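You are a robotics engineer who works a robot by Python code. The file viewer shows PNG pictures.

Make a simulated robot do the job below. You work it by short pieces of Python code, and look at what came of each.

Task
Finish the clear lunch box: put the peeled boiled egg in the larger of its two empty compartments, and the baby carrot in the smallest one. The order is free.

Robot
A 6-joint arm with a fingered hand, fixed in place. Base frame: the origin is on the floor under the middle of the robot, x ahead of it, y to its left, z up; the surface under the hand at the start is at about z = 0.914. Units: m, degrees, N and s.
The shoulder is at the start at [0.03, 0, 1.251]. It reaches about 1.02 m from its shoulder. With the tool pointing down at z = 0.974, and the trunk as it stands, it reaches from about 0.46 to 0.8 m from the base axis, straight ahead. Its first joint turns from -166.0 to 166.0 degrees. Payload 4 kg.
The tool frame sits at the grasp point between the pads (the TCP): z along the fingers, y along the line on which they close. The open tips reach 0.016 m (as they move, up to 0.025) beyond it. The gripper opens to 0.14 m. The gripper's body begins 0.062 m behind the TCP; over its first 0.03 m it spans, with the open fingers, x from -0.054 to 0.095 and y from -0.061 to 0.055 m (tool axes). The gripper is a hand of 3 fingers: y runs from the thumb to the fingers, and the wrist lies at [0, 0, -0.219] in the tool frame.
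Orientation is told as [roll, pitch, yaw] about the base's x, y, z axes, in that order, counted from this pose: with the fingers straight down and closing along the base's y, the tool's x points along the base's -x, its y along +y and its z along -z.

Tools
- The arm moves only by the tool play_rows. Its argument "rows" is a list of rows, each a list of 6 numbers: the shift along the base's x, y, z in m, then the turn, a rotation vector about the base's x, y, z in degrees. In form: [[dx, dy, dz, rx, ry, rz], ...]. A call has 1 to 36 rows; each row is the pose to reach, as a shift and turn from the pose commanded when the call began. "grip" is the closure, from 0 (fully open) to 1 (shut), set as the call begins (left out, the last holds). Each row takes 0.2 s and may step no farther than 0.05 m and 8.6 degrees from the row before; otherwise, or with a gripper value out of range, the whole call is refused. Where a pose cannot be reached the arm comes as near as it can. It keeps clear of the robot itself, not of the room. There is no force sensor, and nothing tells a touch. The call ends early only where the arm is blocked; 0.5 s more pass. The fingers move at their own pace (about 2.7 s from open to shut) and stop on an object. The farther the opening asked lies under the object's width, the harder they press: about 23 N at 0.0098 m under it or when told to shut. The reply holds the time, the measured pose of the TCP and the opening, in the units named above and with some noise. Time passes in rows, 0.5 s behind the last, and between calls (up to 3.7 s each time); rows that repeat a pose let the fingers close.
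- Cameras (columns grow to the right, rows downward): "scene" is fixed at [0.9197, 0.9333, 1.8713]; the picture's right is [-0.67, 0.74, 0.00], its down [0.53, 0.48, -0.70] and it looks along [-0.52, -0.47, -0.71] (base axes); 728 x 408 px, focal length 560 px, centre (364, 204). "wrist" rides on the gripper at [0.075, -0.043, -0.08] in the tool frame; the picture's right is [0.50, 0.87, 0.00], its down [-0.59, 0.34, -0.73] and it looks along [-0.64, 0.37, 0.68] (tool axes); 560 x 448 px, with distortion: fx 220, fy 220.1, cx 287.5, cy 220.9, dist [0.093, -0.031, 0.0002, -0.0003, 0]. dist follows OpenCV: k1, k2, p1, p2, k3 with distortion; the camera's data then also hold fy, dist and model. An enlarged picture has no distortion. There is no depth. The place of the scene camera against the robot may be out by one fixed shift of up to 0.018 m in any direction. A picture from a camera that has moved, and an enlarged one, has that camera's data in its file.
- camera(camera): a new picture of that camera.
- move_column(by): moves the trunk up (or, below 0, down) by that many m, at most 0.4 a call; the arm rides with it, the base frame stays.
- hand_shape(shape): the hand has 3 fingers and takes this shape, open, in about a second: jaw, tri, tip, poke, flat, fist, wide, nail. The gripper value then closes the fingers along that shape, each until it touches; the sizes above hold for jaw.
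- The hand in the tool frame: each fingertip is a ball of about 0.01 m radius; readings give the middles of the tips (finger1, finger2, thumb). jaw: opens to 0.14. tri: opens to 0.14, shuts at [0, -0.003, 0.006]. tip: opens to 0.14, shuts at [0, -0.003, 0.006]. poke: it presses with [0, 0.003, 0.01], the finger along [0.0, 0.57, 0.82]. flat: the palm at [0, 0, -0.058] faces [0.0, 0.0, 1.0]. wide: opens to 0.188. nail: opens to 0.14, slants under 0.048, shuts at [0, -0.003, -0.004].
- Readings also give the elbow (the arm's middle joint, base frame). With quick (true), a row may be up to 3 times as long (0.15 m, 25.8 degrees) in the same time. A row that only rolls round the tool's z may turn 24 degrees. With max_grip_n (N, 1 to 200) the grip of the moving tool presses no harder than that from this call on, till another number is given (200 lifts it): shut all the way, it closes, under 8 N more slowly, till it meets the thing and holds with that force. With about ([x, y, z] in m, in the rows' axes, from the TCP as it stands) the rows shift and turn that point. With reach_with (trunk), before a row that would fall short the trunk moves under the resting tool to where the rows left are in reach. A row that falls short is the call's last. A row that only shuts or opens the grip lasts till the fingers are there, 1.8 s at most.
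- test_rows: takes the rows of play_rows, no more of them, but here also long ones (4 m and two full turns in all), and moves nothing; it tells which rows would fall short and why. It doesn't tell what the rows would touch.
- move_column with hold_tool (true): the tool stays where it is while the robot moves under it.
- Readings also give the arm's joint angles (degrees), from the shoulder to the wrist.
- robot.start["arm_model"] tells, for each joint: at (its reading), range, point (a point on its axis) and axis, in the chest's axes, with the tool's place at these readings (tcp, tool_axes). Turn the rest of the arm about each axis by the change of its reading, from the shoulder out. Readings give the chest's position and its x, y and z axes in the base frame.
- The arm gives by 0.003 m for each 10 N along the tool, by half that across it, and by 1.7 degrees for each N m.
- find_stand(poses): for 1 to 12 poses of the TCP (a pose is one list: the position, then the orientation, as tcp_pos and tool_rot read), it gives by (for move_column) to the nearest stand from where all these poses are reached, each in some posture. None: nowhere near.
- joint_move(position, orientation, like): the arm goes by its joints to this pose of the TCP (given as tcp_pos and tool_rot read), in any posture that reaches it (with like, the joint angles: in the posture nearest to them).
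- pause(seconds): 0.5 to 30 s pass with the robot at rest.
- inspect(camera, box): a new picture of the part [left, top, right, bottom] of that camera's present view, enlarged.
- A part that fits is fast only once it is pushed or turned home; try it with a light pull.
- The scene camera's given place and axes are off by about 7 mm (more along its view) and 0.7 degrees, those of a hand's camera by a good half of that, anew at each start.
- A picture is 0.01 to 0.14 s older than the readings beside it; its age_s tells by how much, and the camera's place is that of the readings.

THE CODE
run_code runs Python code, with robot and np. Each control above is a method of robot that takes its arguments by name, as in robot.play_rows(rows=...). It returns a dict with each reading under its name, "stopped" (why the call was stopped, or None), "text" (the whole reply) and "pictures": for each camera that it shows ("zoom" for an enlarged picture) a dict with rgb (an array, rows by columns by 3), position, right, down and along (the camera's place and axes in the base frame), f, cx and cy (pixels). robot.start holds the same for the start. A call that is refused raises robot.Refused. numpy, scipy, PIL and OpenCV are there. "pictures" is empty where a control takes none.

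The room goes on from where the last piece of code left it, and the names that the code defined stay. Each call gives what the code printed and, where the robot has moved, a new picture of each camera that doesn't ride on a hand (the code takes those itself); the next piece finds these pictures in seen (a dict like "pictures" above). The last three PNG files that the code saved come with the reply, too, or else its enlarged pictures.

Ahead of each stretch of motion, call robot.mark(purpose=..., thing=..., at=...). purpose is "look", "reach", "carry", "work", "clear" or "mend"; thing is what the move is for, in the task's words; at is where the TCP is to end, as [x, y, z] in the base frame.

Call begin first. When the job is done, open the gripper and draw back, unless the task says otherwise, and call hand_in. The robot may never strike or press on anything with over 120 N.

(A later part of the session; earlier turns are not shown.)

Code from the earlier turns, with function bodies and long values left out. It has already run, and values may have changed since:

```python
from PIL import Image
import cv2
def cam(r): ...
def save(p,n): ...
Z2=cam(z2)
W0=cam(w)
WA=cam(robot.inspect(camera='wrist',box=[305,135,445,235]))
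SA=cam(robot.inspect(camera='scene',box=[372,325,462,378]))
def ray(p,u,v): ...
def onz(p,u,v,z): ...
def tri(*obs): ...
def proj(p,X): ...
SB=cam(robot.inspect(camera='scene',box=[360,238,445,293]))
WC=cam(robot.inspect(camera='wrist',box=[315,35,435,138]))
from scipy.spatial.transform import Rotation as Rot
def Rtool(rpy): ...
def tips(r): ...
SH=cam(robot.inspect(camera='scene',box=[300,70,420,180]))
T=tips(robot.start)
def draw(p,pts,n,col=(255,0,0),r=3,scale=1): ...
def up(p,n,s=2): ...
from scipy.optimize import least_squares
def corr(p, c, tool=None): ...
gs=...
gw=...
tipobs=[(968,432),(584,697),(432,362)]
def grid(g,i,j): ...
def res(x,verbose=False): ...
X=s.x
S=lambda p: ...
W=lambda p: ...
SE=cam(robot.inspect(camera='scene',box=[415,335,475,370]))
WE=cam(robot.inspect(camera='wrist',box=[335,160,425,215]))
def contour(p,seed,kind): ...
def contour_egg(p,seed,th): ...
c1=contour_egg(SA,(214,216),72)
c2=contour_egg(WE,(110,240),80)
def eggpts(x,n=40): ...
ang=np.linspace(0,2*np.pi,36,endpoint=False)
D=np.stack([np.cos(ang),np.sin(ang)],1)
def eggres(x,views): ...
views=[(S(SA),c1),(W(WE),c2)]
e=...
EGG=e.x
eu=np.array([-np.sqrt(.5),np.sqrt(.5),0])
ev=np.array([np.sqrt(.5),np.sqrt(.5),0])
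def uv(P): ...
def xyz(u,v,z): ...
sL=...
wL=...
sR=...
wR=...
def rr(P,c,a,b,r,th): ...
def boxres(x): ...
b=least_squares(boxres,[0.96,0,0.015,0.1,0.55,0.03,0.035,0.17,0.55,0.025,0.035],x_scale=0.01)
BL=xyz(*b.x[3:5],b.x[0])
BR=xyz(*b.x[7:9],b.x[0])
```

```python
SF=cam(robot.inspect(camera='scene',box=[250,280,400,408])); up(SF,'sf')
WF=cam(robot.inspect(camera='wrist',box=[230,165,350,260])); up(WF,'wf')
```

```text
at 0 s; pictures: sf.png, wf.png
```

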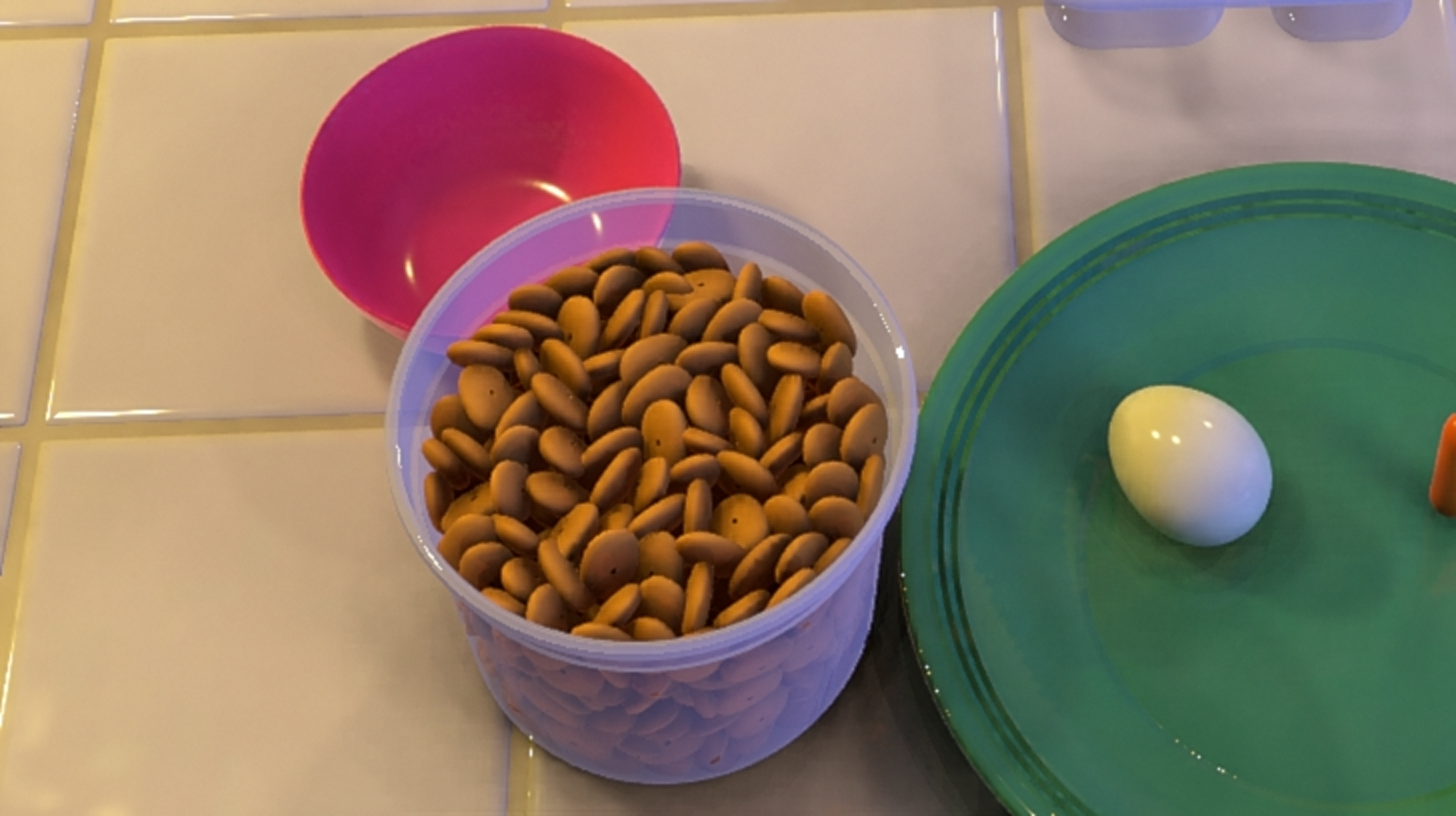

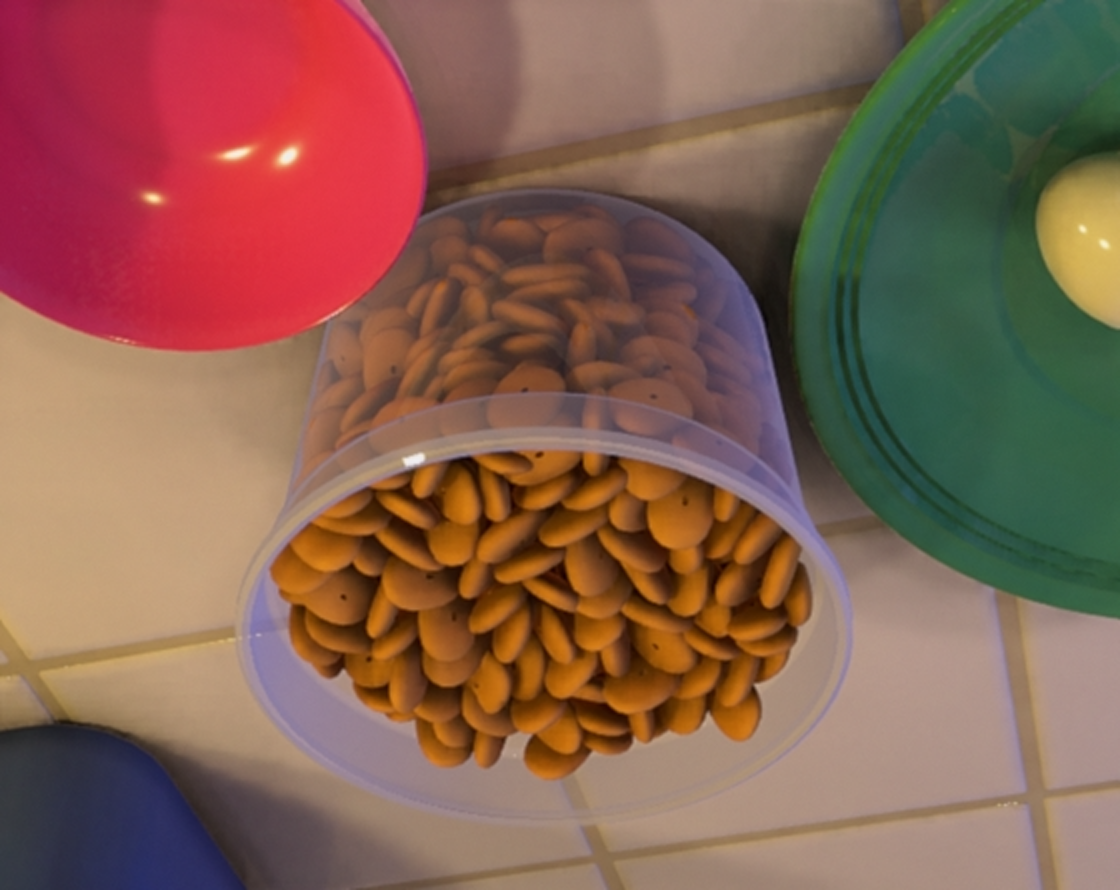

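```python
st=[(388,430),(450,275),(660,188),(850,260),(916,420),(830,590),(630,655),(450,590)]
wt=[(237,625),(300,505),(550,428),(780,500),(851,625),(780,755),(550,822),(330,765)]
def cres(x):
    P=np.array([onz(S(SF),a/2,c/2,x[2]) for a,c in st]+[onz(W(WF),a/2,c/2,x[2]) for a,c in wt])
    return (np.linalg.norm(P[:,:2]-x[:2],axis=1)-x[3])*1000
t=least_squares(cres,[0.58,0.52,1.03,0.07],x_scale=.01);print(t.x.round(4),t.fun.round(1),uv([*t.x[:3]]), np.linalg.norm(t.x[:2]-EGG[:2])-t.x[3])
TUB=t.x
for yaw in (-135,-90,-45,0,45,90,135,180):
    print(yaw,robot.find_stand(poses=[[0.4576,0.6,0.945,0,0,yaw],[0.4066,0.659,0.96,0,0,yaw],[0.316,0.455,0.95,0,0,yaw],[0.267,0.505,0.96,0,0,yaw]])['text'])
```

```text
[0.5828 0.5062 1.0167 0.0734] [-1.   1.2  0.3 -0.8 -0.3  0.9 -0.5  0.5 -0.4 -0.2  0.4  0.  -0.5  0.4
  0.  -0.2] [-0.05419554  0.77002393  1.01670239] 0.08210150620719141
-135 by: None
-90 by: None
-45 by: None
0 by: None
45 by: None
90 by: None
135 by: None
180 by: None
at 0 s; pictures: scene
```

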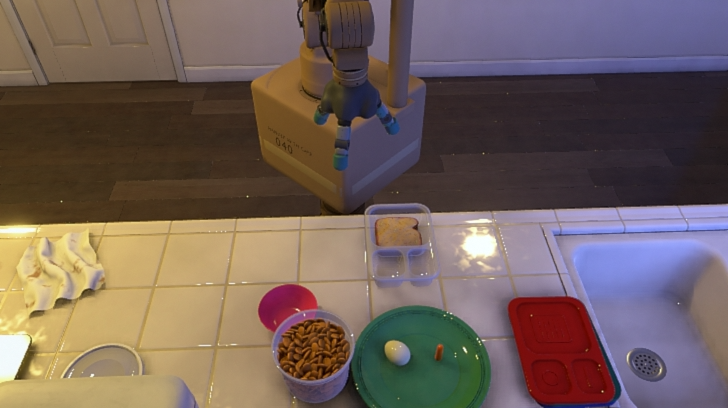

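```python
for n,P in dict(egg=[0.4576,0.6,0.945],carrot=[0.4066,0.659,0.96],L=[0.316,0.455,0.95],R=[0.267,0.505,0.96]).items():
    print(n,[ (yaw,robot.find_stand(poses=[P+[0,0,yaw]])['text']) for yaw in (-90,0,90)])
p0=np.array(robot.start['tcp_pos'])
for n,P in dict(egg=[0.4576,0.6,0.945],carrot=[0.4066,0.659,0.96],L=[0.316,0.455,0.95],R=[0.267,0.505,0.96]).items():
    print(n,robot.test_rows(rows=[list(np.array(P)-p0)+[0,0,0]])['text'])
```

```text
egg [(-90, 'by: 0.0'), (0, 'by: 0.0'), (90, 'by: 0.0')]
carrot [(-90, 'by: None'), (0, 'by: None'), (90, 'by: None')]
L [(-90, 'by: 0.0'), (0, 'by: 0.0'), (90, 'by: 0.0')]
R [(-90, 'by: 0.0'), (0, 'by: 0.0'), (90, 'by: 0.0')]
egg every row is in reach
fingertips at the last pose, as now bent (base frame): [[0.388, 0.639, 0.94], [0.526, 0.639, 0.94], [0.457, 0.519, 0.94]]
carrot every row is in reach
fingertips at the last pose, as now bent (base frame): [[0.337, 0.698, 0.955], [0.475, 0.698, 0.955], [0.406, 0.578, 0.955]]
L every row is in reach
fingertips at the last pose, as now bent (base frame): [[0.247, 0.494, 0.945], [0.385, 0.494, 0.945], [0.316, 0.374, 0.945]]
R every row is in reach
fingertips at the last pose, as now bent (base frame): [[0.198, 0.544, 0.955], [0.336, 0.544, 0.955], [0.267, 0.424, 0.955]]
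at 0 s; pictures: scene
```

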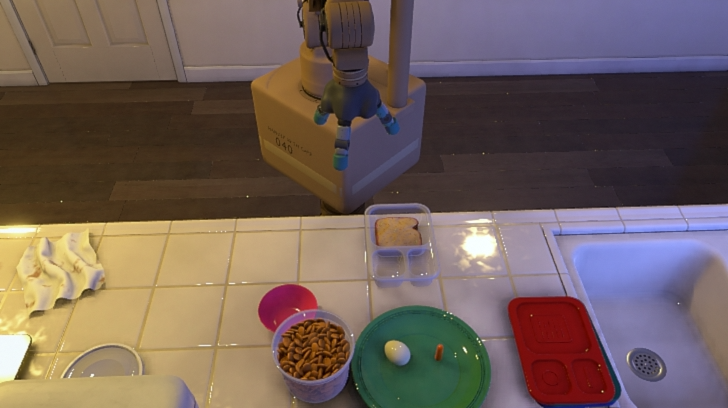

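```python
def eggoutline(x,n=720):
    t=np.linspace(0,2*np.pi,n,endpoint=False);s=np.cos(t)
    P=np.stack([x[5]*s,x[6]*np.sin(t)*(1-x[7]*s)],1);c,s_=np.cos(x[3]),np.sin(x[3])
    return x[:2]+P@np.array([[c,s_],[-s_,c]])
def fitgrasp(x,psi,rb=0.01):
    O=eggoutline(x);A=np.radians(np.array([150,30,-90])+psi);U=np.stack([np.cos(A),np.sin(A)],1)
    f=lambda y:[(np.linalg.norm(O-(y[:2]+y[2]*u),axis=1).min()-rb)*1000 for u in U]
    y=least_squares(f,[x[0],x[1],0.036],x_scale=.01,diff_step=1e-4).x
    off=[]
    for u in U:
        c=y[:2]+y[2]*u;n=c-O[np.linalg.norm(O-c,axis=1).argmin()];n/=np.linalg.norm(n)
        off.append(round(float(np.degrees(np.arctan2(u[0]*n[1]-u[1]*n[0],u@n)))))
    return y,off
for psi in range(-90,31,15):
    y,off=fitgrasp(EGG,psi);print(psi,((y[:2]-EGG[:2])*1000).round(1),round(y[2]*1000,2),off)
```

```text
-90 [2.7 0.9] 33.09 [-11, 17, 2]
-75 [1.8 3.4] 32.7 [-6, 17, -6]
-60 [0.  4.4] 32.52 [0, 13, -12]
-45 [-1.7  3.5] 32.68 [6, 6, -16]
-30 [-2.7  1. ] 33.07 [11, -2, -17]
-15 [-2. -2.] 33.41 [15, -10, -12]
0 [-0.  -3.4] 33.52 [15, -14, 0]
15 [ 2.  -2.1] 33.42 [10, -15, 11]
30 [2.7 0.9] 33.09 [2, -11, 17]
at 0 s; pictures: none, as the robot has not moved
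```

```python
from math import comb
cmdP=np.array([0.3215,0.3547,1.2545]);cmdR=Rot.identity()
def RY(yaw): return Rot.from_euler('z',yaw,degrees=True)
def plan(ctrl,R1,n,ease=True,rspan=(0,1)):
    C=np.array([cmdP]+[np.array(c,float) for c in ctrl]);m=len(C)-1
    t=np.linspace(0,1,400)
    B=sum(comb(m,i)*((1-t)**(m-i)*t**i)[:,None]*C[i] for i in range(m+1))
    L=np.r_[0,np.cumsum(np.linalg.norm(np.diff(B,axis=0),axis=1))]
    k=np.arange(1,n+1)/n;s=(1-np.cos(np.pi*k))/2 if ease else k
    P=np.stack([np.interp(s*L[-1],L,B[:,i]) for i in range(3)],1) if L[-1]>1e-9 else np.tile(cmdP,(n,1))
    rv=(R1*cmdR.inv()).as_rotvec(degrees=True)
    kr=np.clip((k-rspan[0])/(rspan[1]-rspan[0]),0,1);sr=(1-np.cos(np.pi*kr))/2
    return [list(map(float,np.r_[p-cmdP,rv*q])) for p,q in zip(P,sr)]
def steps(rows):
    A=np.vstack([np.zeros(6),rows]);d=np.diff(A,axis=0)
    return np.linalg.norm(d[:,:3],axis=1).max().round(4),np.linalg.norm(d[:,3:],axis=1).max().round(2)
def play(rows,**kw):
    global cmdP,cmdR,last
    last=robot.play_rows(rows=rows,**kw)
    cmdP=cmdP+np.array(rows[-1][:3]);cmdR=Rot.from_rotvec(rows[-1][3:],degrees=True)*cmdR
    print(last['text']);print('stopped',last['stopped'],'cmd',cmdP.round(4),cmdR.as_euler('xyz',degrees=True).round(1))
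    return last
G=np.array([0.4576,0.6028,1.03])
rows=plan([[0.41,0.52,1.21],[G[0],G[1],1.13],G],RY(-60),13,rspan=(0,0.95))
print(steps(rows));print(robot.test_rows(rows=rows)['text'])
robot.mark(purpose='reach',thing='peeled boiled egg',at=[0.4576,0.6028,0.945])
r=play(rows,grip=0.52,max_grip_n=4)
W1=cam(robot.camera(camera='wrist'));up(W1,'w1')
S1=cam(robot.inspect(camera='scene',box=[320,235,480,385]));up(S1,'s1')
```

```text
(np.float64(0.0468), np.float64(7.58))
every row is in reach
fingertips at the last pose, as now bent (base frame): [[0.458, 0.683, 1.024], [0.527, 0.563, 1.024], [0.388, 0.563, 1.024]]
time_s: 3.6
tcp_pos: [0.4575, 0.6028, 1.0285]
tool_rot: [0.0, -0.1, -60.1]
width: 0.0681
shape: jaw
fingertips: [[0.0385, 0.022, 0.0051], [-0.038, 0.0218, 0.0052], [-0.0003, -0.0438, 0.0052]]
joint angles: [-54.7, 67.0, 0.0, 115.3, -0.1, 90.0, 24.8]
elbow: [0.2221, 0.2704, 1.3932]
joints allow a turn about the tool's z of: [140.0, -190.0]
trunk travel left (down, up): [-0.25, 0.34]
chest position: [-0.0005, 0.0007, 1.2499]
chest axes: [[1.0, 0.0, -0.0002], [0.0, 1.0, -0.0003], [0.0002, 0.0003, 1.0]]
stopped None cmd [0.4576 0.6028 1.03  ] [  0.   0. -60.]
at 4 s; pictures: scene, w1.png, s1.png
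```

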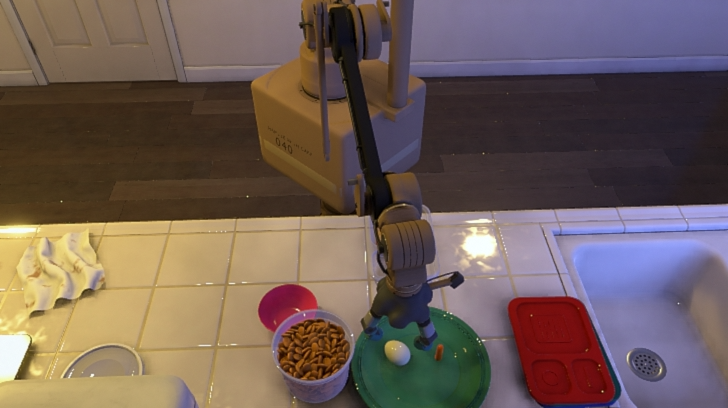

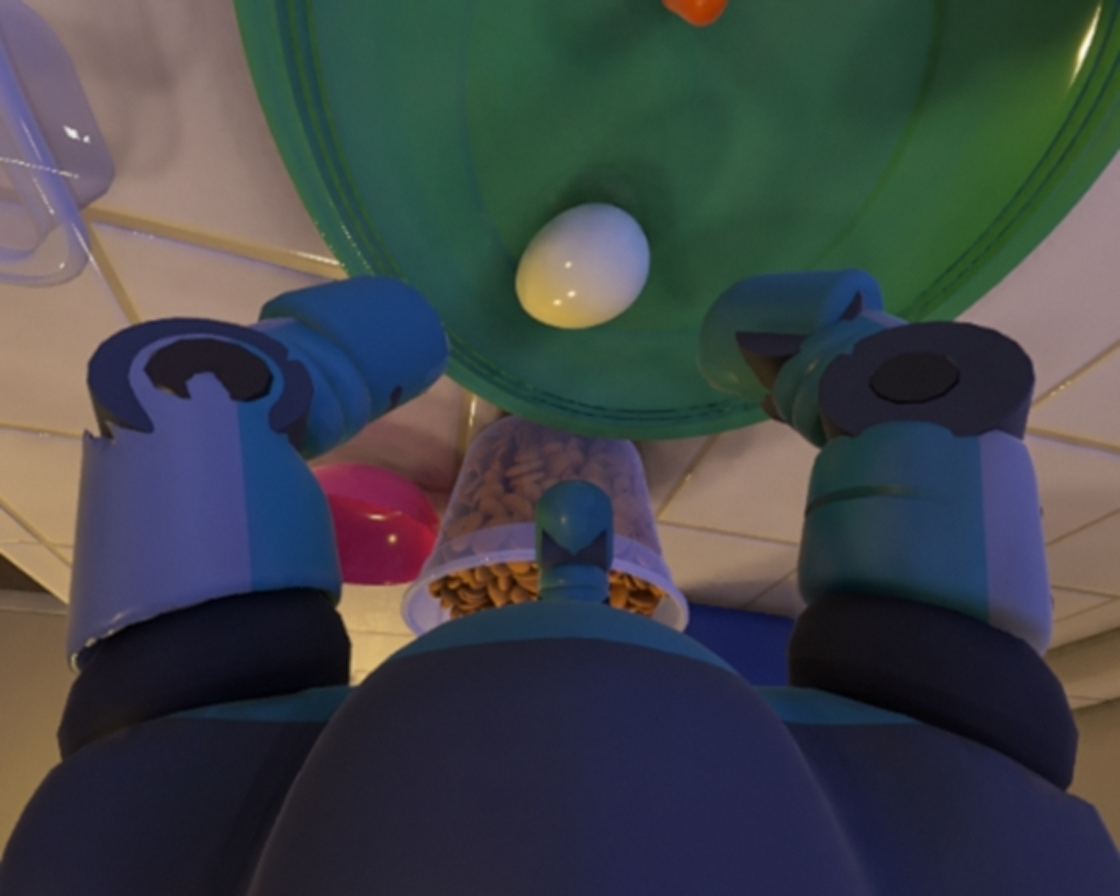

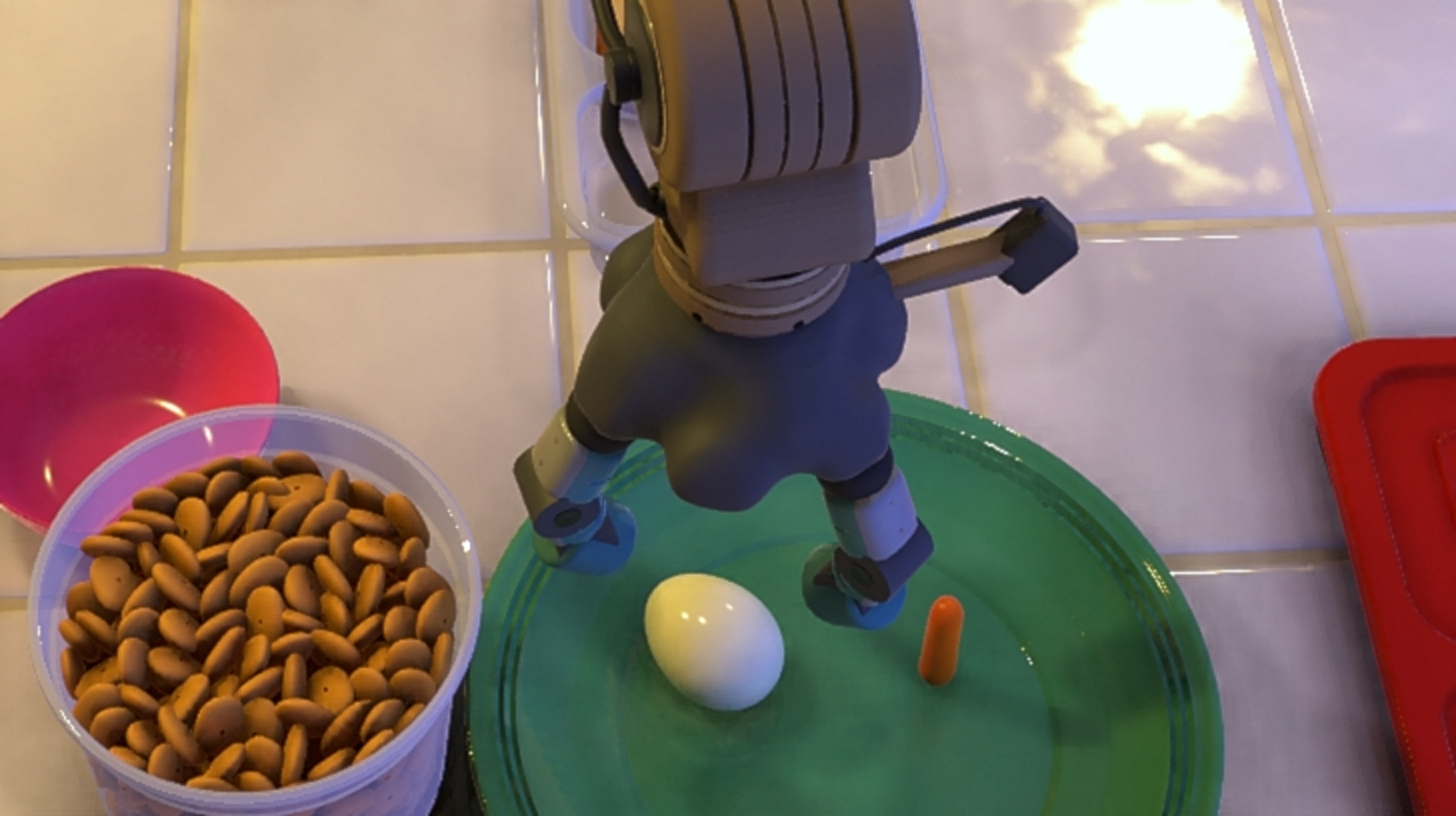

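```python
r1=r
WG=cam(robot.inspect(camera='wrist',box=[235,85,350,180]));up(WG,'wg')
im=cv2.GaussianBlur(WG['rgb'],(0,0),1).astype(int)
c3=contour_egg(WG,(280,222),48)
im2=WG['rgb'].copy()
for u,v in c3.astype(int): im2[v,u]=(255,0,0)
hull=cv2.convexHull(proj(W(WG),eggpts(EGG,80)).astype(np.float32))[:,0]
cv2.polylines(im2,[hull.astype(np.int32)],True,(255,255,0),1)
hull=cv2.convexHull(proj(WG,eggpts(EGG,80)).astype(np.float32))[:,0]
cv2.polylines(im2,[hull.astype(np.int32)],True,(0,255,255),1)
Image.fromarray(cv2.resize(im2,None,fx=2,fy=2)).save('wg.png')
T1=tips(r1)
draw(S(S1),T1,'s1t',r=int(2*0.01*S1['f']/1.0),scale=2)
draw(W(W1),T1,'w1t',r=10,scale=2)
# finger1 outline points in its own radial plane
Rt=Rtool(r1['tool_rot']);P0=np.array(r1['tcp_pos'])
er=Rt@np.array([np.cos(np.pi/6),np.sin(np.pi/6),0]);el=Rt@np.array([np.sin(np.pi/6),-np.cos(np.pi/6),0]);ez=Rt[:,2]
def fp(u,v,off):
    o,d=ray(W(W1),u/2,v/2);t=((P0+el*off-o)@el)/(d@el);Q=o+t*d-P0;return (round(Q@er,4),round(Q@ez,4))
print('joint centre',fp(915,377,0.011),'joint outer',fp(1033,385,0.011),'joint low',fp(930,322,0.011))
print('tip',[fp(u,v,0.004) for u,v in ((700,345),(715,300),(745,278),(860,270),(882,300),(730,390))])
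```

```text
joint centre (np.float64(0.0634), np.float64(-0.0263)) joint outer (np.float64(0.0722), np.float64(-0.0333)) joint low (np.float64(0.0691), np.float64(-0.017))
tip [(np.float64(0.0371), np.float64(0.0092)), (np.float64(0.0434), np.float64(0.0233)), (np.float64(0.0512), np.float64(0.0264)), (np.float64(0.0697), np.float64(0.0108)), (np.float64(0.0692), np.float64(-0.0002)), (np.float64(0.0401), np.float64(-0.0083))]
at 4 s; pictures: wg.png, s1t.png, w1t.png
```

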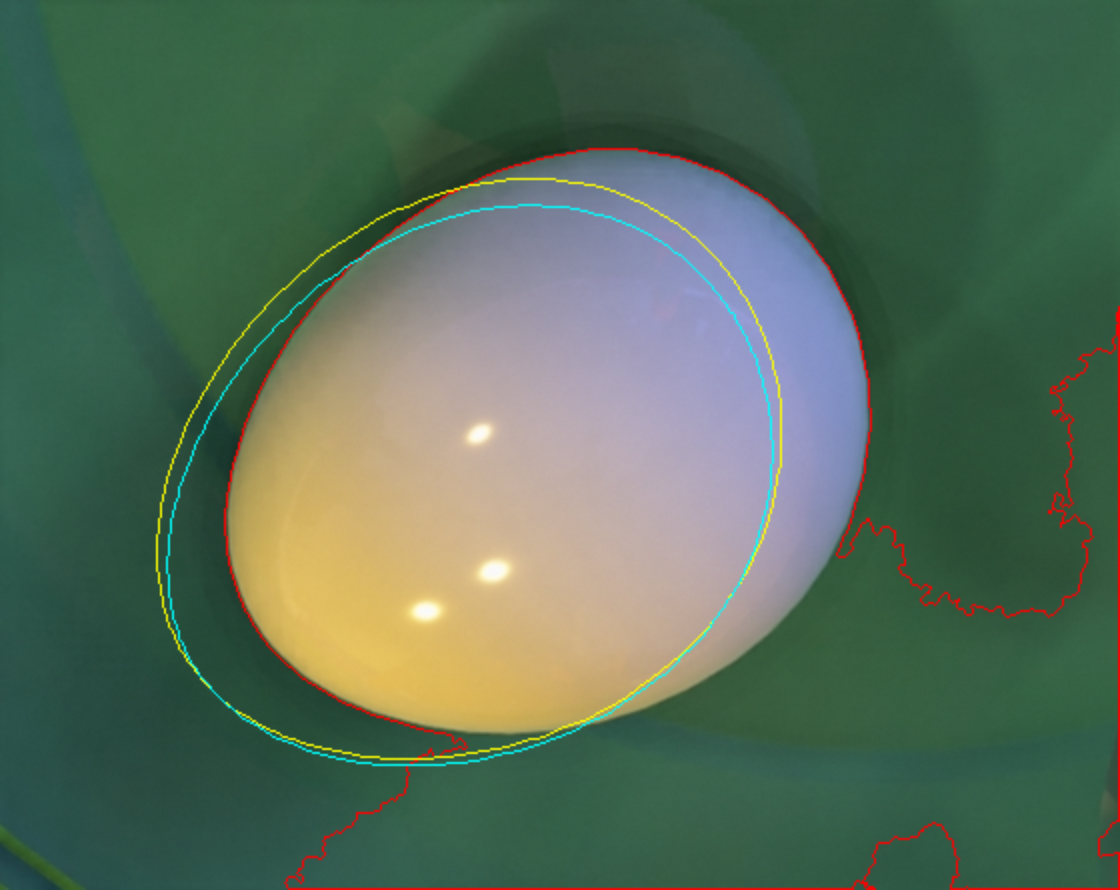

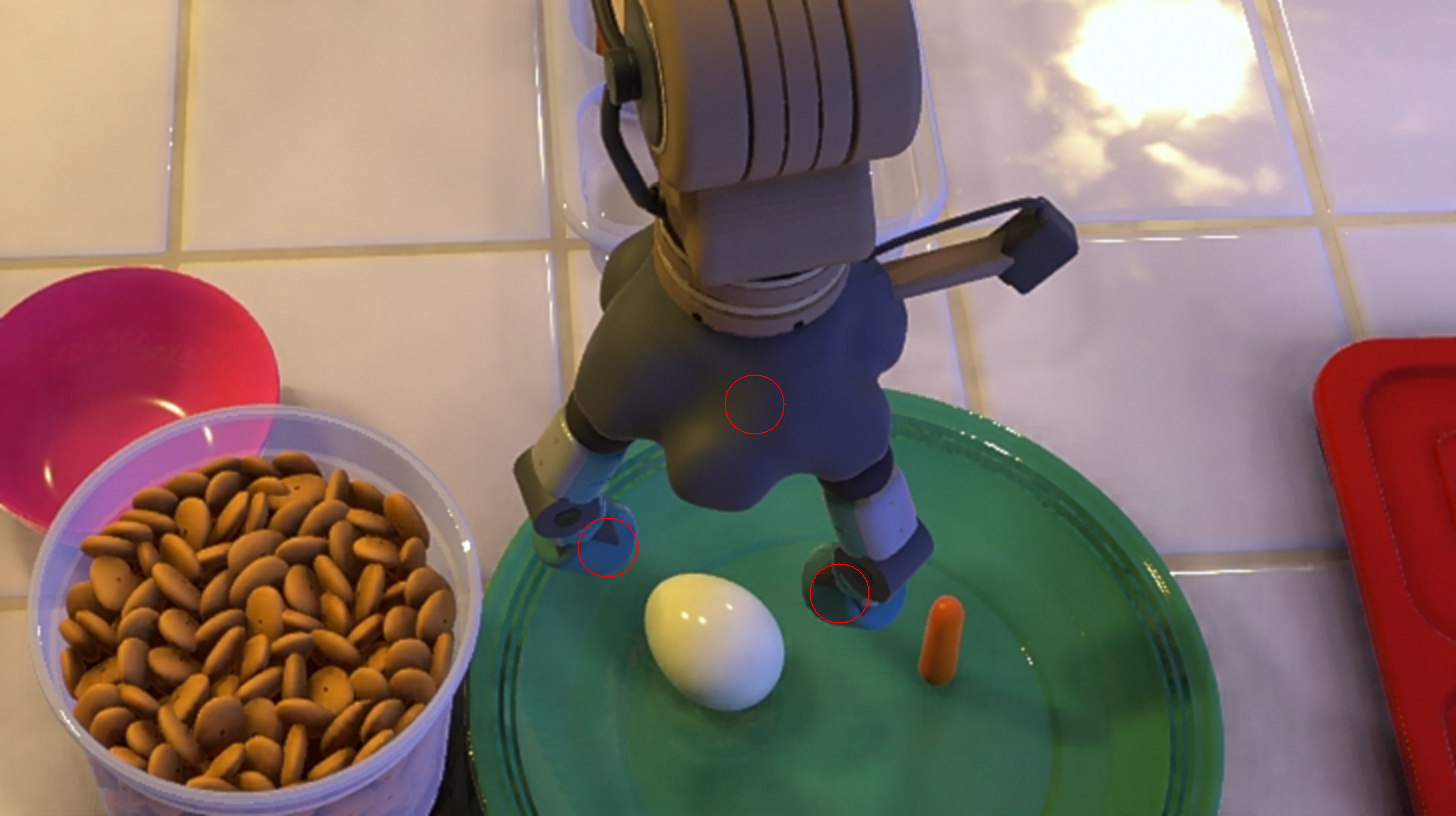

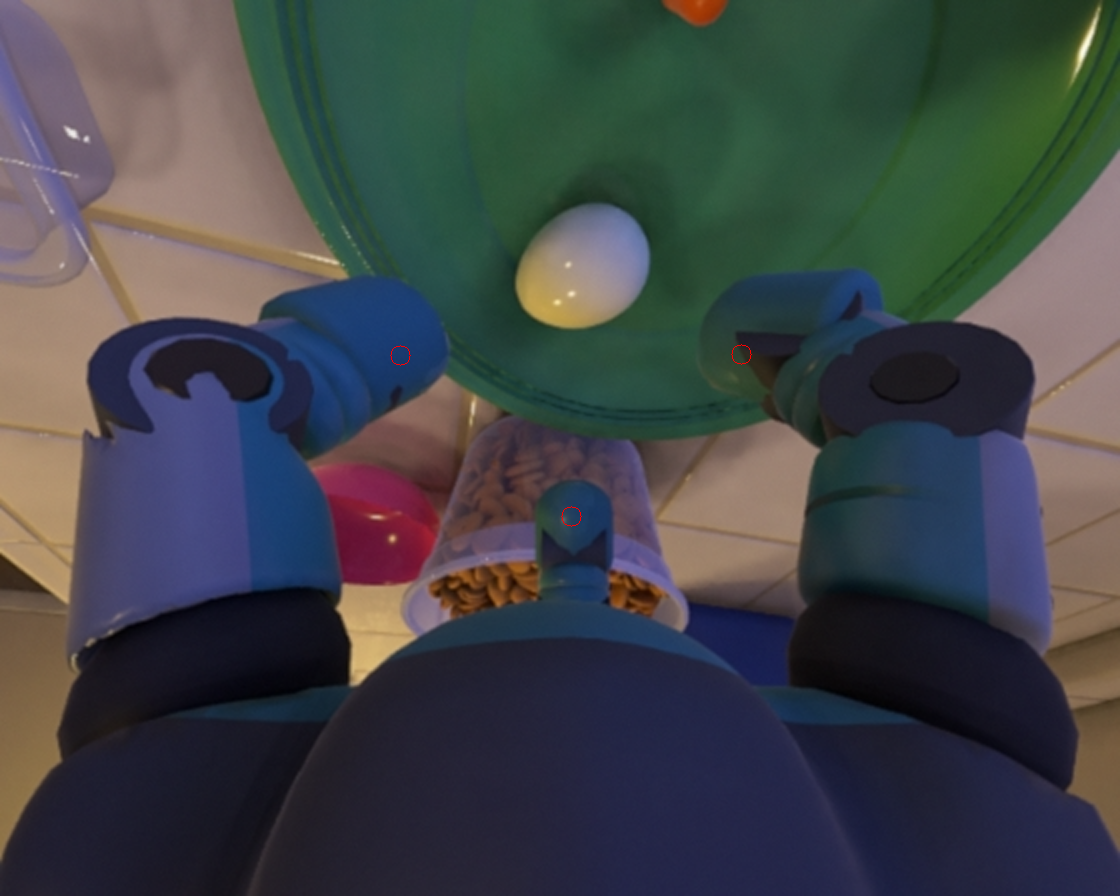

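```python
WH=cam(robot.inspect(camera='wrist',box=[0,40,190,190]));up(WH,'wh')
WI=cam(robot.inspect(camera='wrist',box=[190,180,420,330]));up(WI,'wi')
WJ=cam(robot.inspect(camera='wrist',box=[300,0,400,60]));up(WJ,'wj')
for p in (W1,WG,WH,WI,WJ): print(p['position'],p['along'],p['f'],p['cx'],p['cy'])
```

```text
[0.3834 0.6462 1.1103] [ 0.6367 -0.3676 -0.6778] 220.0 287.5 220.9
[0.3834 0.6462 1.1103] [ 0.6367 -0.3676 -0.6778] 1070.9 255.9 642.4
[0.3834 0.6462 1.1103] [ 0.6367 -0.3676 -0.6778] 686.7 848.1 535.7
[0.3834 0.6462 1.1103] [ 0.6367 -0.3676 -0.6778] 548.9 238.7 140.1
[0.3834 0.6462 1.1103] [ 0.6367 -0.3676 -0.6778] 1292.9 -69.6 1285.6
at 4 s; pictures: wh.png, wi.png, wj.png
```

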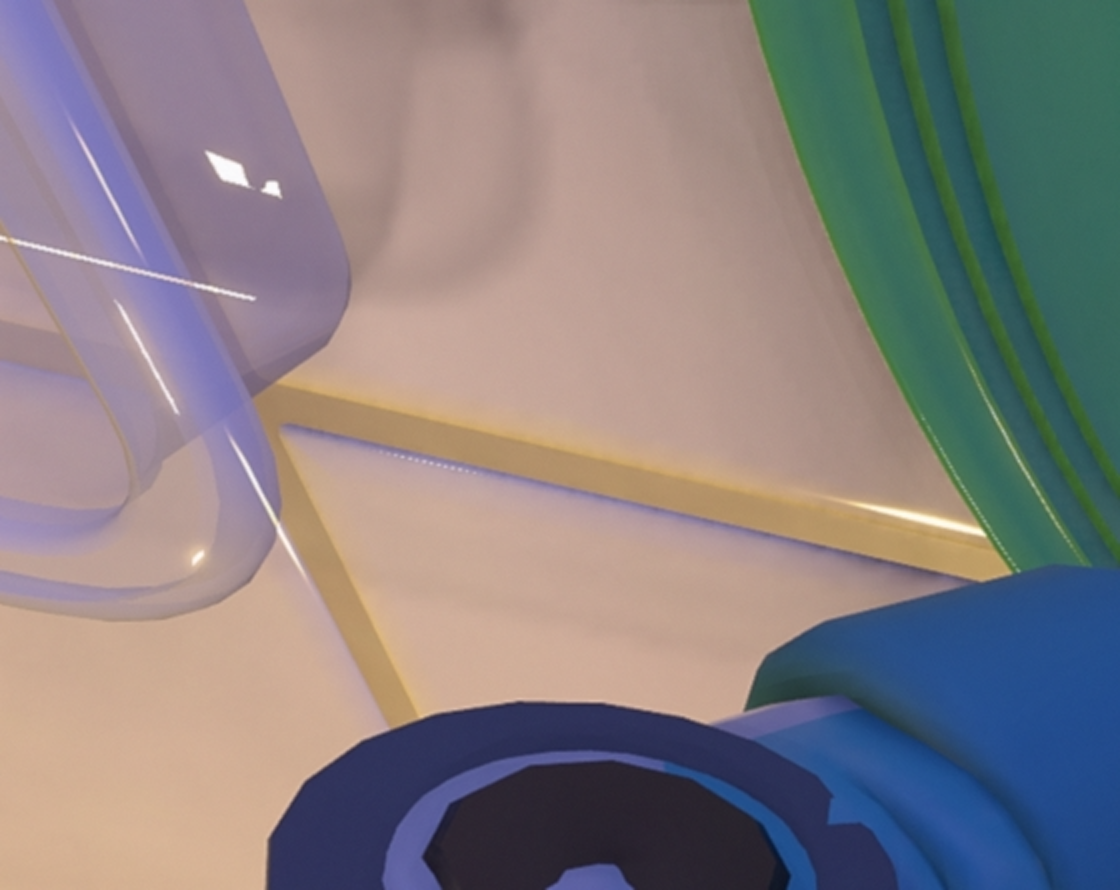

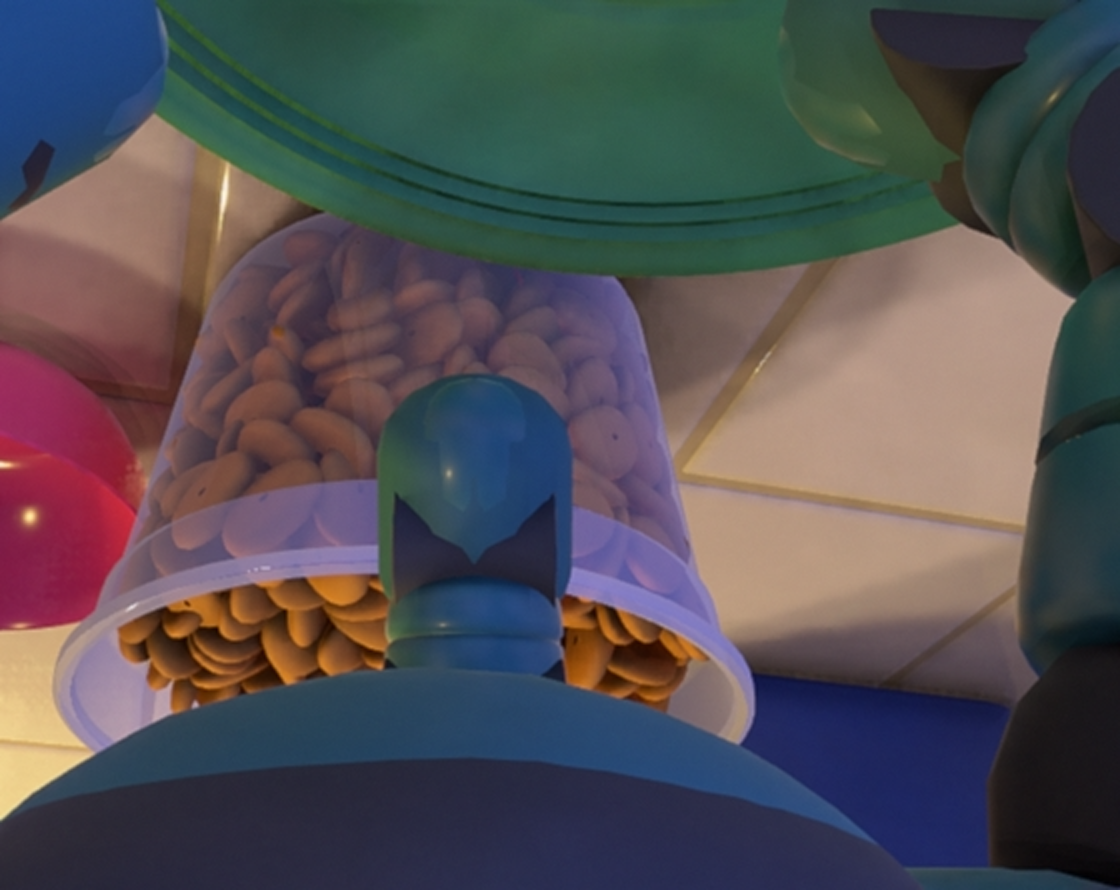

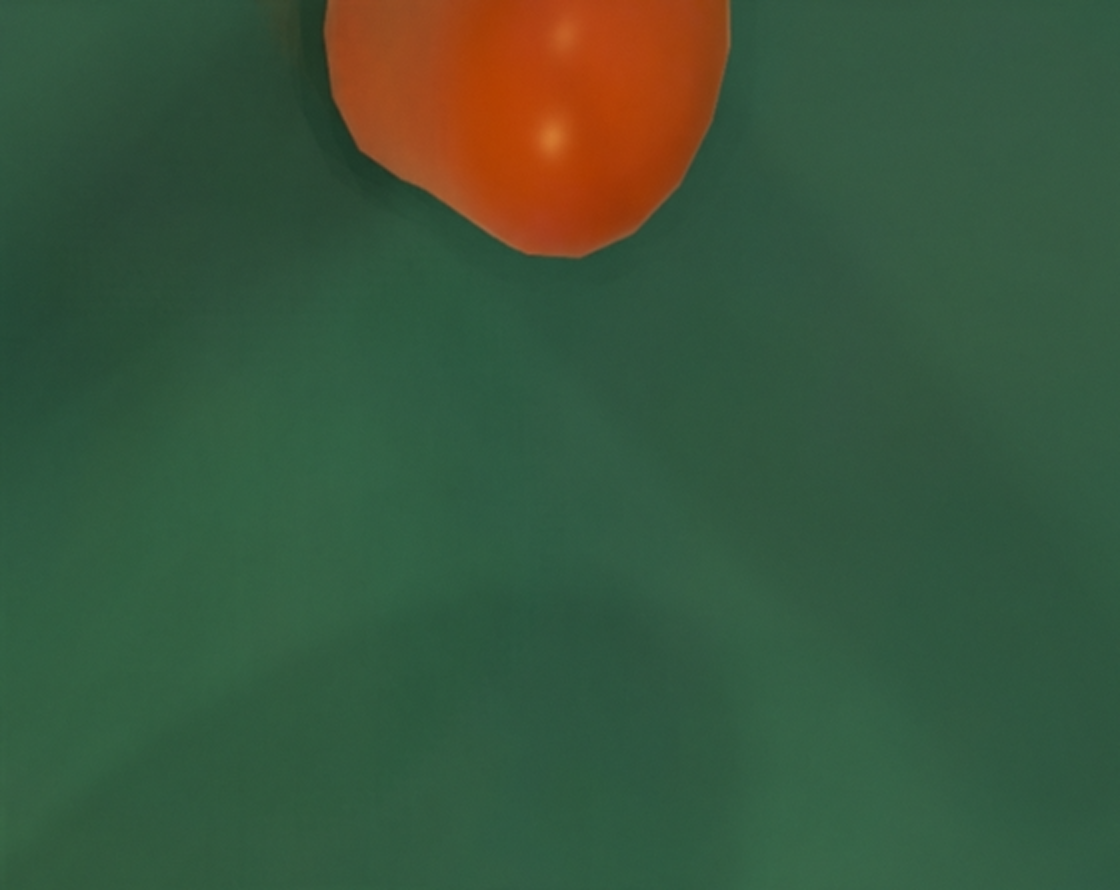

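```python
def contour_egg2(p,seed):
    im=cv2.GaussianBlur(p['rgb'],(0,0),0.8).astype(float)
    m=((im[...,0]-im[...,1])>-17).astype(np.uint8)&(im[...,0]>48).astype(np.uint8)
    m=cv2.morphologyEx(m,cv2.MORPH_OPEN,np.ones((9,9),np.uint8))
    n,l=cv2.connectedComponents(m);m=(l==l[seed[1],seed[0]]).astype(np.uint8)
    return max(cv2.findContours(m,cv2.RETR_EXTERNAL,cv2.CHAIN_APPROX_NONE)[0],key=len)[:,0].astype(float)
c3=contour_egg2(WG,(280,222))
gw1=[(WH,2,[(0,1,255,397)]),(WI,2,[(-1,3,673,477),(-1,2,181,398)])]
def toolpts(r,pts): return np.array(r['tcp_pos'])+np.array(pts)@Rtool(r['tool_rot']).T
def camtool(c):
    q=dict(W0);q['position']=np.array([0.075,-0.043,-0.08])
    Rt=Rtool(robot.start['tool_rot'])
    for k in('right','down','along'): q[k]=Rt.T@W0[k]
    return corr(q,c)
def disc(rad,z,off):
    a=np.radians(30);f1=np.array([rad*np.cos(a)+off*np.sin(a),rad*np.sin(a)-off*np.cos(a),z])
    return np.array([[off,-rad,z],f1])
def unpack(x): return x[:6],x[6:12],x[12:17],x[17:25],x[25:31],x[31:37],x[37:43],x[43:47]
def res2(x,split=False):
    cs,cw,g,e,car,n0,n1,dz=unpack(x);R={}
    cc={0:cs,1:cw+n0,2:cw+n1}
    for k,L,sg in((0,gs,0.0007),(1,gw,0.002),(2,gw1,0.003)):
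        r=[]
        for p,s,pts in L:
            q=corr(p,cc[k])
            for i,j,u,v in pts: r+=list((proj(q,grid(g,i,j))[0]-np.array([u,v])/s)/p['f']/sg)
        R['grid%d'%k]=r
    R['tips0']=list(((proj(corr(SH,cs),T)-np.array(tipobs)/2)/SH['f']/0.004).ravel())
    R['tips1']=list(((proj(corr(S1,cs),T1[:2])-np.array([(835,588),(604,542)])/2)/S1['f']/0.003).ravel())
    R['egg']=list(eggres(e,[(corr(SA,cs),c1),(corr(WE,cc[1]),c2),(corr(WG,cc[2]),c3)])/0.8)
    r=[]
    for p,k,ob,sg in((SA,0,[(543,172),(528,255)],0.0007),(WA,1,[(359,253),(338,211)],0.0015),(WJ,2,[(285,42),(220,27)],0.008)):
        r+=list(((proj(corr(p,cc[k]),car.reshape(2,3))-np.array(ob))/p['f']/sg).ravel())
    R['car']=r
    q=camtool(cw)
    R['disc']=list(((proj(q,disc(dz[0],dz[1],0.011))-np.array([(175,368),(958,375)])/2)/1.5).ravel())+list(((proj(q,disc(dz[2],dz[3],0.011))-np.array([(208,369),(915,377)])/2)/1.5).ravel())
    R['far']=[(proj(q,[-0.0433,0.025,0.005])[0,0]-287.1)/0.5,(proj(q,[-0.0693,0.04,0.005])[0,0]-287.2)/0.5]
    R['prior']=list(cs[:3]/0.012)+list(cs[3:]/0.010)+list(cw[:3]/0.003)+list(cw[3:]/0.006)+[(g[4]-0.914)/0.003]
    R['noise']=list(n0[:3]/0.0006)+list(n0[3:]/0.002)+list(n1[:3]/0.0006)+list(n1[3:]/0.002)
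    return R if split else np.concatenate([np.array(v) for v in R.values()])
x0=np.r_[X,EGG,[0.4062,0.659,0.9631,0.4071,0.6597,0.9266],np.zeros(12),0.066,-0.028,0.063,-0.026]
s2=least_squares(res2,x0,x_scale='jac');X2=s2.x
for n,v in zip('cs cw g e car n0 n1 dz'.split(),unpack(X2)): print(n,v.round(4))
for k,v in res2(X2,True).items(): print(k,np.round(v,1) if k!='egg' else np.abs(v).max())
sd=np.sqrt(np.diag(np.linalg.inv(s2.jac.T@s2.jac)));print('sd egg',sd[17:20].round(4),'g',sd[12:17].round(4))
```

```text
cs [-0.0012 -0.0106 -0.0189  0.0182 -0.0002 -0.0036]
cw [ 0.0018  0.0022  0.004  -0.0045 -0.0098 -0.0052]
g [0.3533 0.4325 0.7844 0.1557 0.9143]
e [ 0.4616  0.6013  0.9413  1.5427  0.0633  0.0269  0.0205 -0.125 ]
car [0.4098 0.6633 0.964  0.4109 0.6634 0.9274]
n0 [ 0.0003 -0.      0.0002 -0.0004  0.0009  0.0003]
n1 [-0.0003  0.     -0.0001  0.     -0.0006 -0.0003]
dz [ 0.0667 -0.0303  0.0633 -0.0285]
grid0 [ 0.4 -0.   0.8 -0.1  0.7 -0.1 -0.2 -0.1 -0.6  0.2 -1.1 -0.1 -1.   0.2
  0.6 -0.4  0.5 -0.  -0.3 -0.1  1.1 -0.2 -0.9 -0.4]
grid1 [-0.3 -0.3 -0.7 -0.1  1.2 -0.1  0.2  0.1  0.4  0.2  1.1  0.4  0.5 -0.4
 -0.7  0.3]
grid2 [ 0.3 -0.  -1.6 -0.3  0.6  0.5]
tips0 [-0.3  0.8  0.3  0.3  0.7  0.7]
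tips1 [ 0.4 -0.9  0.5 -0.8]
egg 1.6114124129455838
car [ 0.7  0.4  0.2 -0.   0.5  0.1 -0.2  0.  -0.9  0.7 -0.1 -0. ]
disc [-0.1  0.8 -0.1 -0.8  1.6  1.1  1.6 -1. ]
far [-1.5 -1.1]
prior [-0.1 -0.9 -1.6  1.8 -0.  -0.4  0.6  0.7  1.3 -0.8 -1.6 -0.9  0.1]
noise [ 0.4 -0.   0.4 -0.2  0.4  0.1 -0.5  0.1 -0.2  0.  -0.3 -0.2]
sd egg [0.0011 0.0008 0.0019] g [0.0013 0.0007 0.0026 0.0005 0.0019]
at 4 s; pictures: none, as the robot has not moved
```

```python
cs,cw,g_,EGG,CAR,n0,n1,dz=unpack(X2)
S=lambda p:corr(p,cs); W=lambda p:corr(p,cw)
b=least_squares(boxres,b.x,x_scale=0.01);print(b.x.round(4),np.abs(b.fun).max())
BL=xyz(*b.x[3:5],b.x[0]);BR=xyz(*b.x[7:9],b.x[0]);print(BL,BR)
t=least_squares(cres,TUB,x_scale=.01);TUB=t.x;print('tub',TUB.round(4))
y,off=fitgrasp(EGG,-60);print('grasp',y.round(4),off,'tub gap',np.linalg.norm(TUB[:2]-y[:2])-TUB[3])
def ring(obs):
    f=lambda x:(np.linalg.norm(np.array([onz(p,u,v,x[2])[:2] for p,u,v in obs])-x[:2],axis=1)-x[3])*1000
    q=least_squares(f,[0.45,0.65,0.93,0.1],x_scale=.01);return q.x.round(4),np.abs(q.fun).max().round(1)
print('edge',ring([(S(Z2),*q) for q in [(106,262),(180,85),(345,20),(540,88),(633,270),(590,405)]]+[(W(WA),*q) for q in [(41,285),(130,128),(350,44),(510,110),(400,367),(210,413)]]+[(W(WI),320,138),(W(WI),200,118),(W(WH),430,155)]))
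print('inner ring',ring([(S(SA),*q) for q in [(370,68),(230,98),(520,100),(650,215),(697,370),(84,330)]]+[(W(WE),u/2,v/2) for u,v in [(560,116),(300,175),(800,180),(887,360),(720,640),(370,765),(30,500)]]))
print('outer ring',ring([(S(Z2),*q) for q in [(345,50),(139,255),(597,270),(200,110),(520,110)]]+[(W(WA),*q) for q in [(70,280),(345,78),(493,195),(230,388),(400,340)]]+[(W(WI),320,102)]))
```

```text
[0.9623 0.0027 0.0184 0.0979 0.5487 0.0336 0.0357 0.1684 0.5489 0.0278
 0.0361] 1.3048354618714029
[0.31879853 0.45724664 0.96228523] [0.26906962 0.50718955 0.96228523]
tub [0.5879 0.5082 1.018  0.0741]
grasp [0.4615 0.6057 0.0325] [0, 11, -11] tub gap 0.08551897944117841
edge (array([0.4488, 0.6498, 0.9418, 0.1305]), np.float64(1.6))
inner ring (array([0.4486, 0.6493, 0.9221, 0.076 ]), np.float64(0.7))
outer ring (array([0.4479, 0.6489, 0.9378, 0.1129]), np.float64(2.7))
at 4 s; pictures: none, as the robot has not moved
```

```python
GE=np.array([0.4615,0.6057,0.946])
rows=plan([[GE[0]-0.001,GE[1],1.0],GE],RY(-60),6)
robot.mark(purpose='reach',thing='peeled boiled egg',at=GE.tolist())
r2=play(rows,grip=0.57)
W2=cam(robot.camera(camera='wrist'));draw(W(W2),np.vstack([tips(r2),EGG[:3]]),'w2',r=8,scale=2)
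S2=cam(robot.inspect(camera='scene',box=[345,305,465,385]));up(S2,'s2')
```

```text
time_s: 5.1
tcp_pos: [0.4614, 0.6062, 0.9464]
tool_rot: [0.0, -0.1, -60.1]
width: 0.0588
shape: jaw
fingertips: [[0.0346, 0.0203, 0.006], [-0.0339, 0.0204, 0.0056], [0.0002, -0.0409, 0.0055]]
joint angles: [-54.5, 76.3, 0.0, 120.5, -0.1, 90.0, 24.6]
elbow: [0.2365, 0.2893, 1.3392]
joints allow a turn about the tool's z of: [140.0, -190.0]
trunk travel left (down, up): [-0.25, 0.34]
chest position: [-0.0004, 0.0009, 1.2499]
chest axes: [[1.0, 0.0, -0.0003], [0.0, 1.0, -0.0005], [0.0003, 0.0005, 1.0]]
stopped None cmd [0.4615 0.6057 0.946 ] [  0.   0. -60.]
at 5 s; pictures: scene, w2.png, s2.png
```

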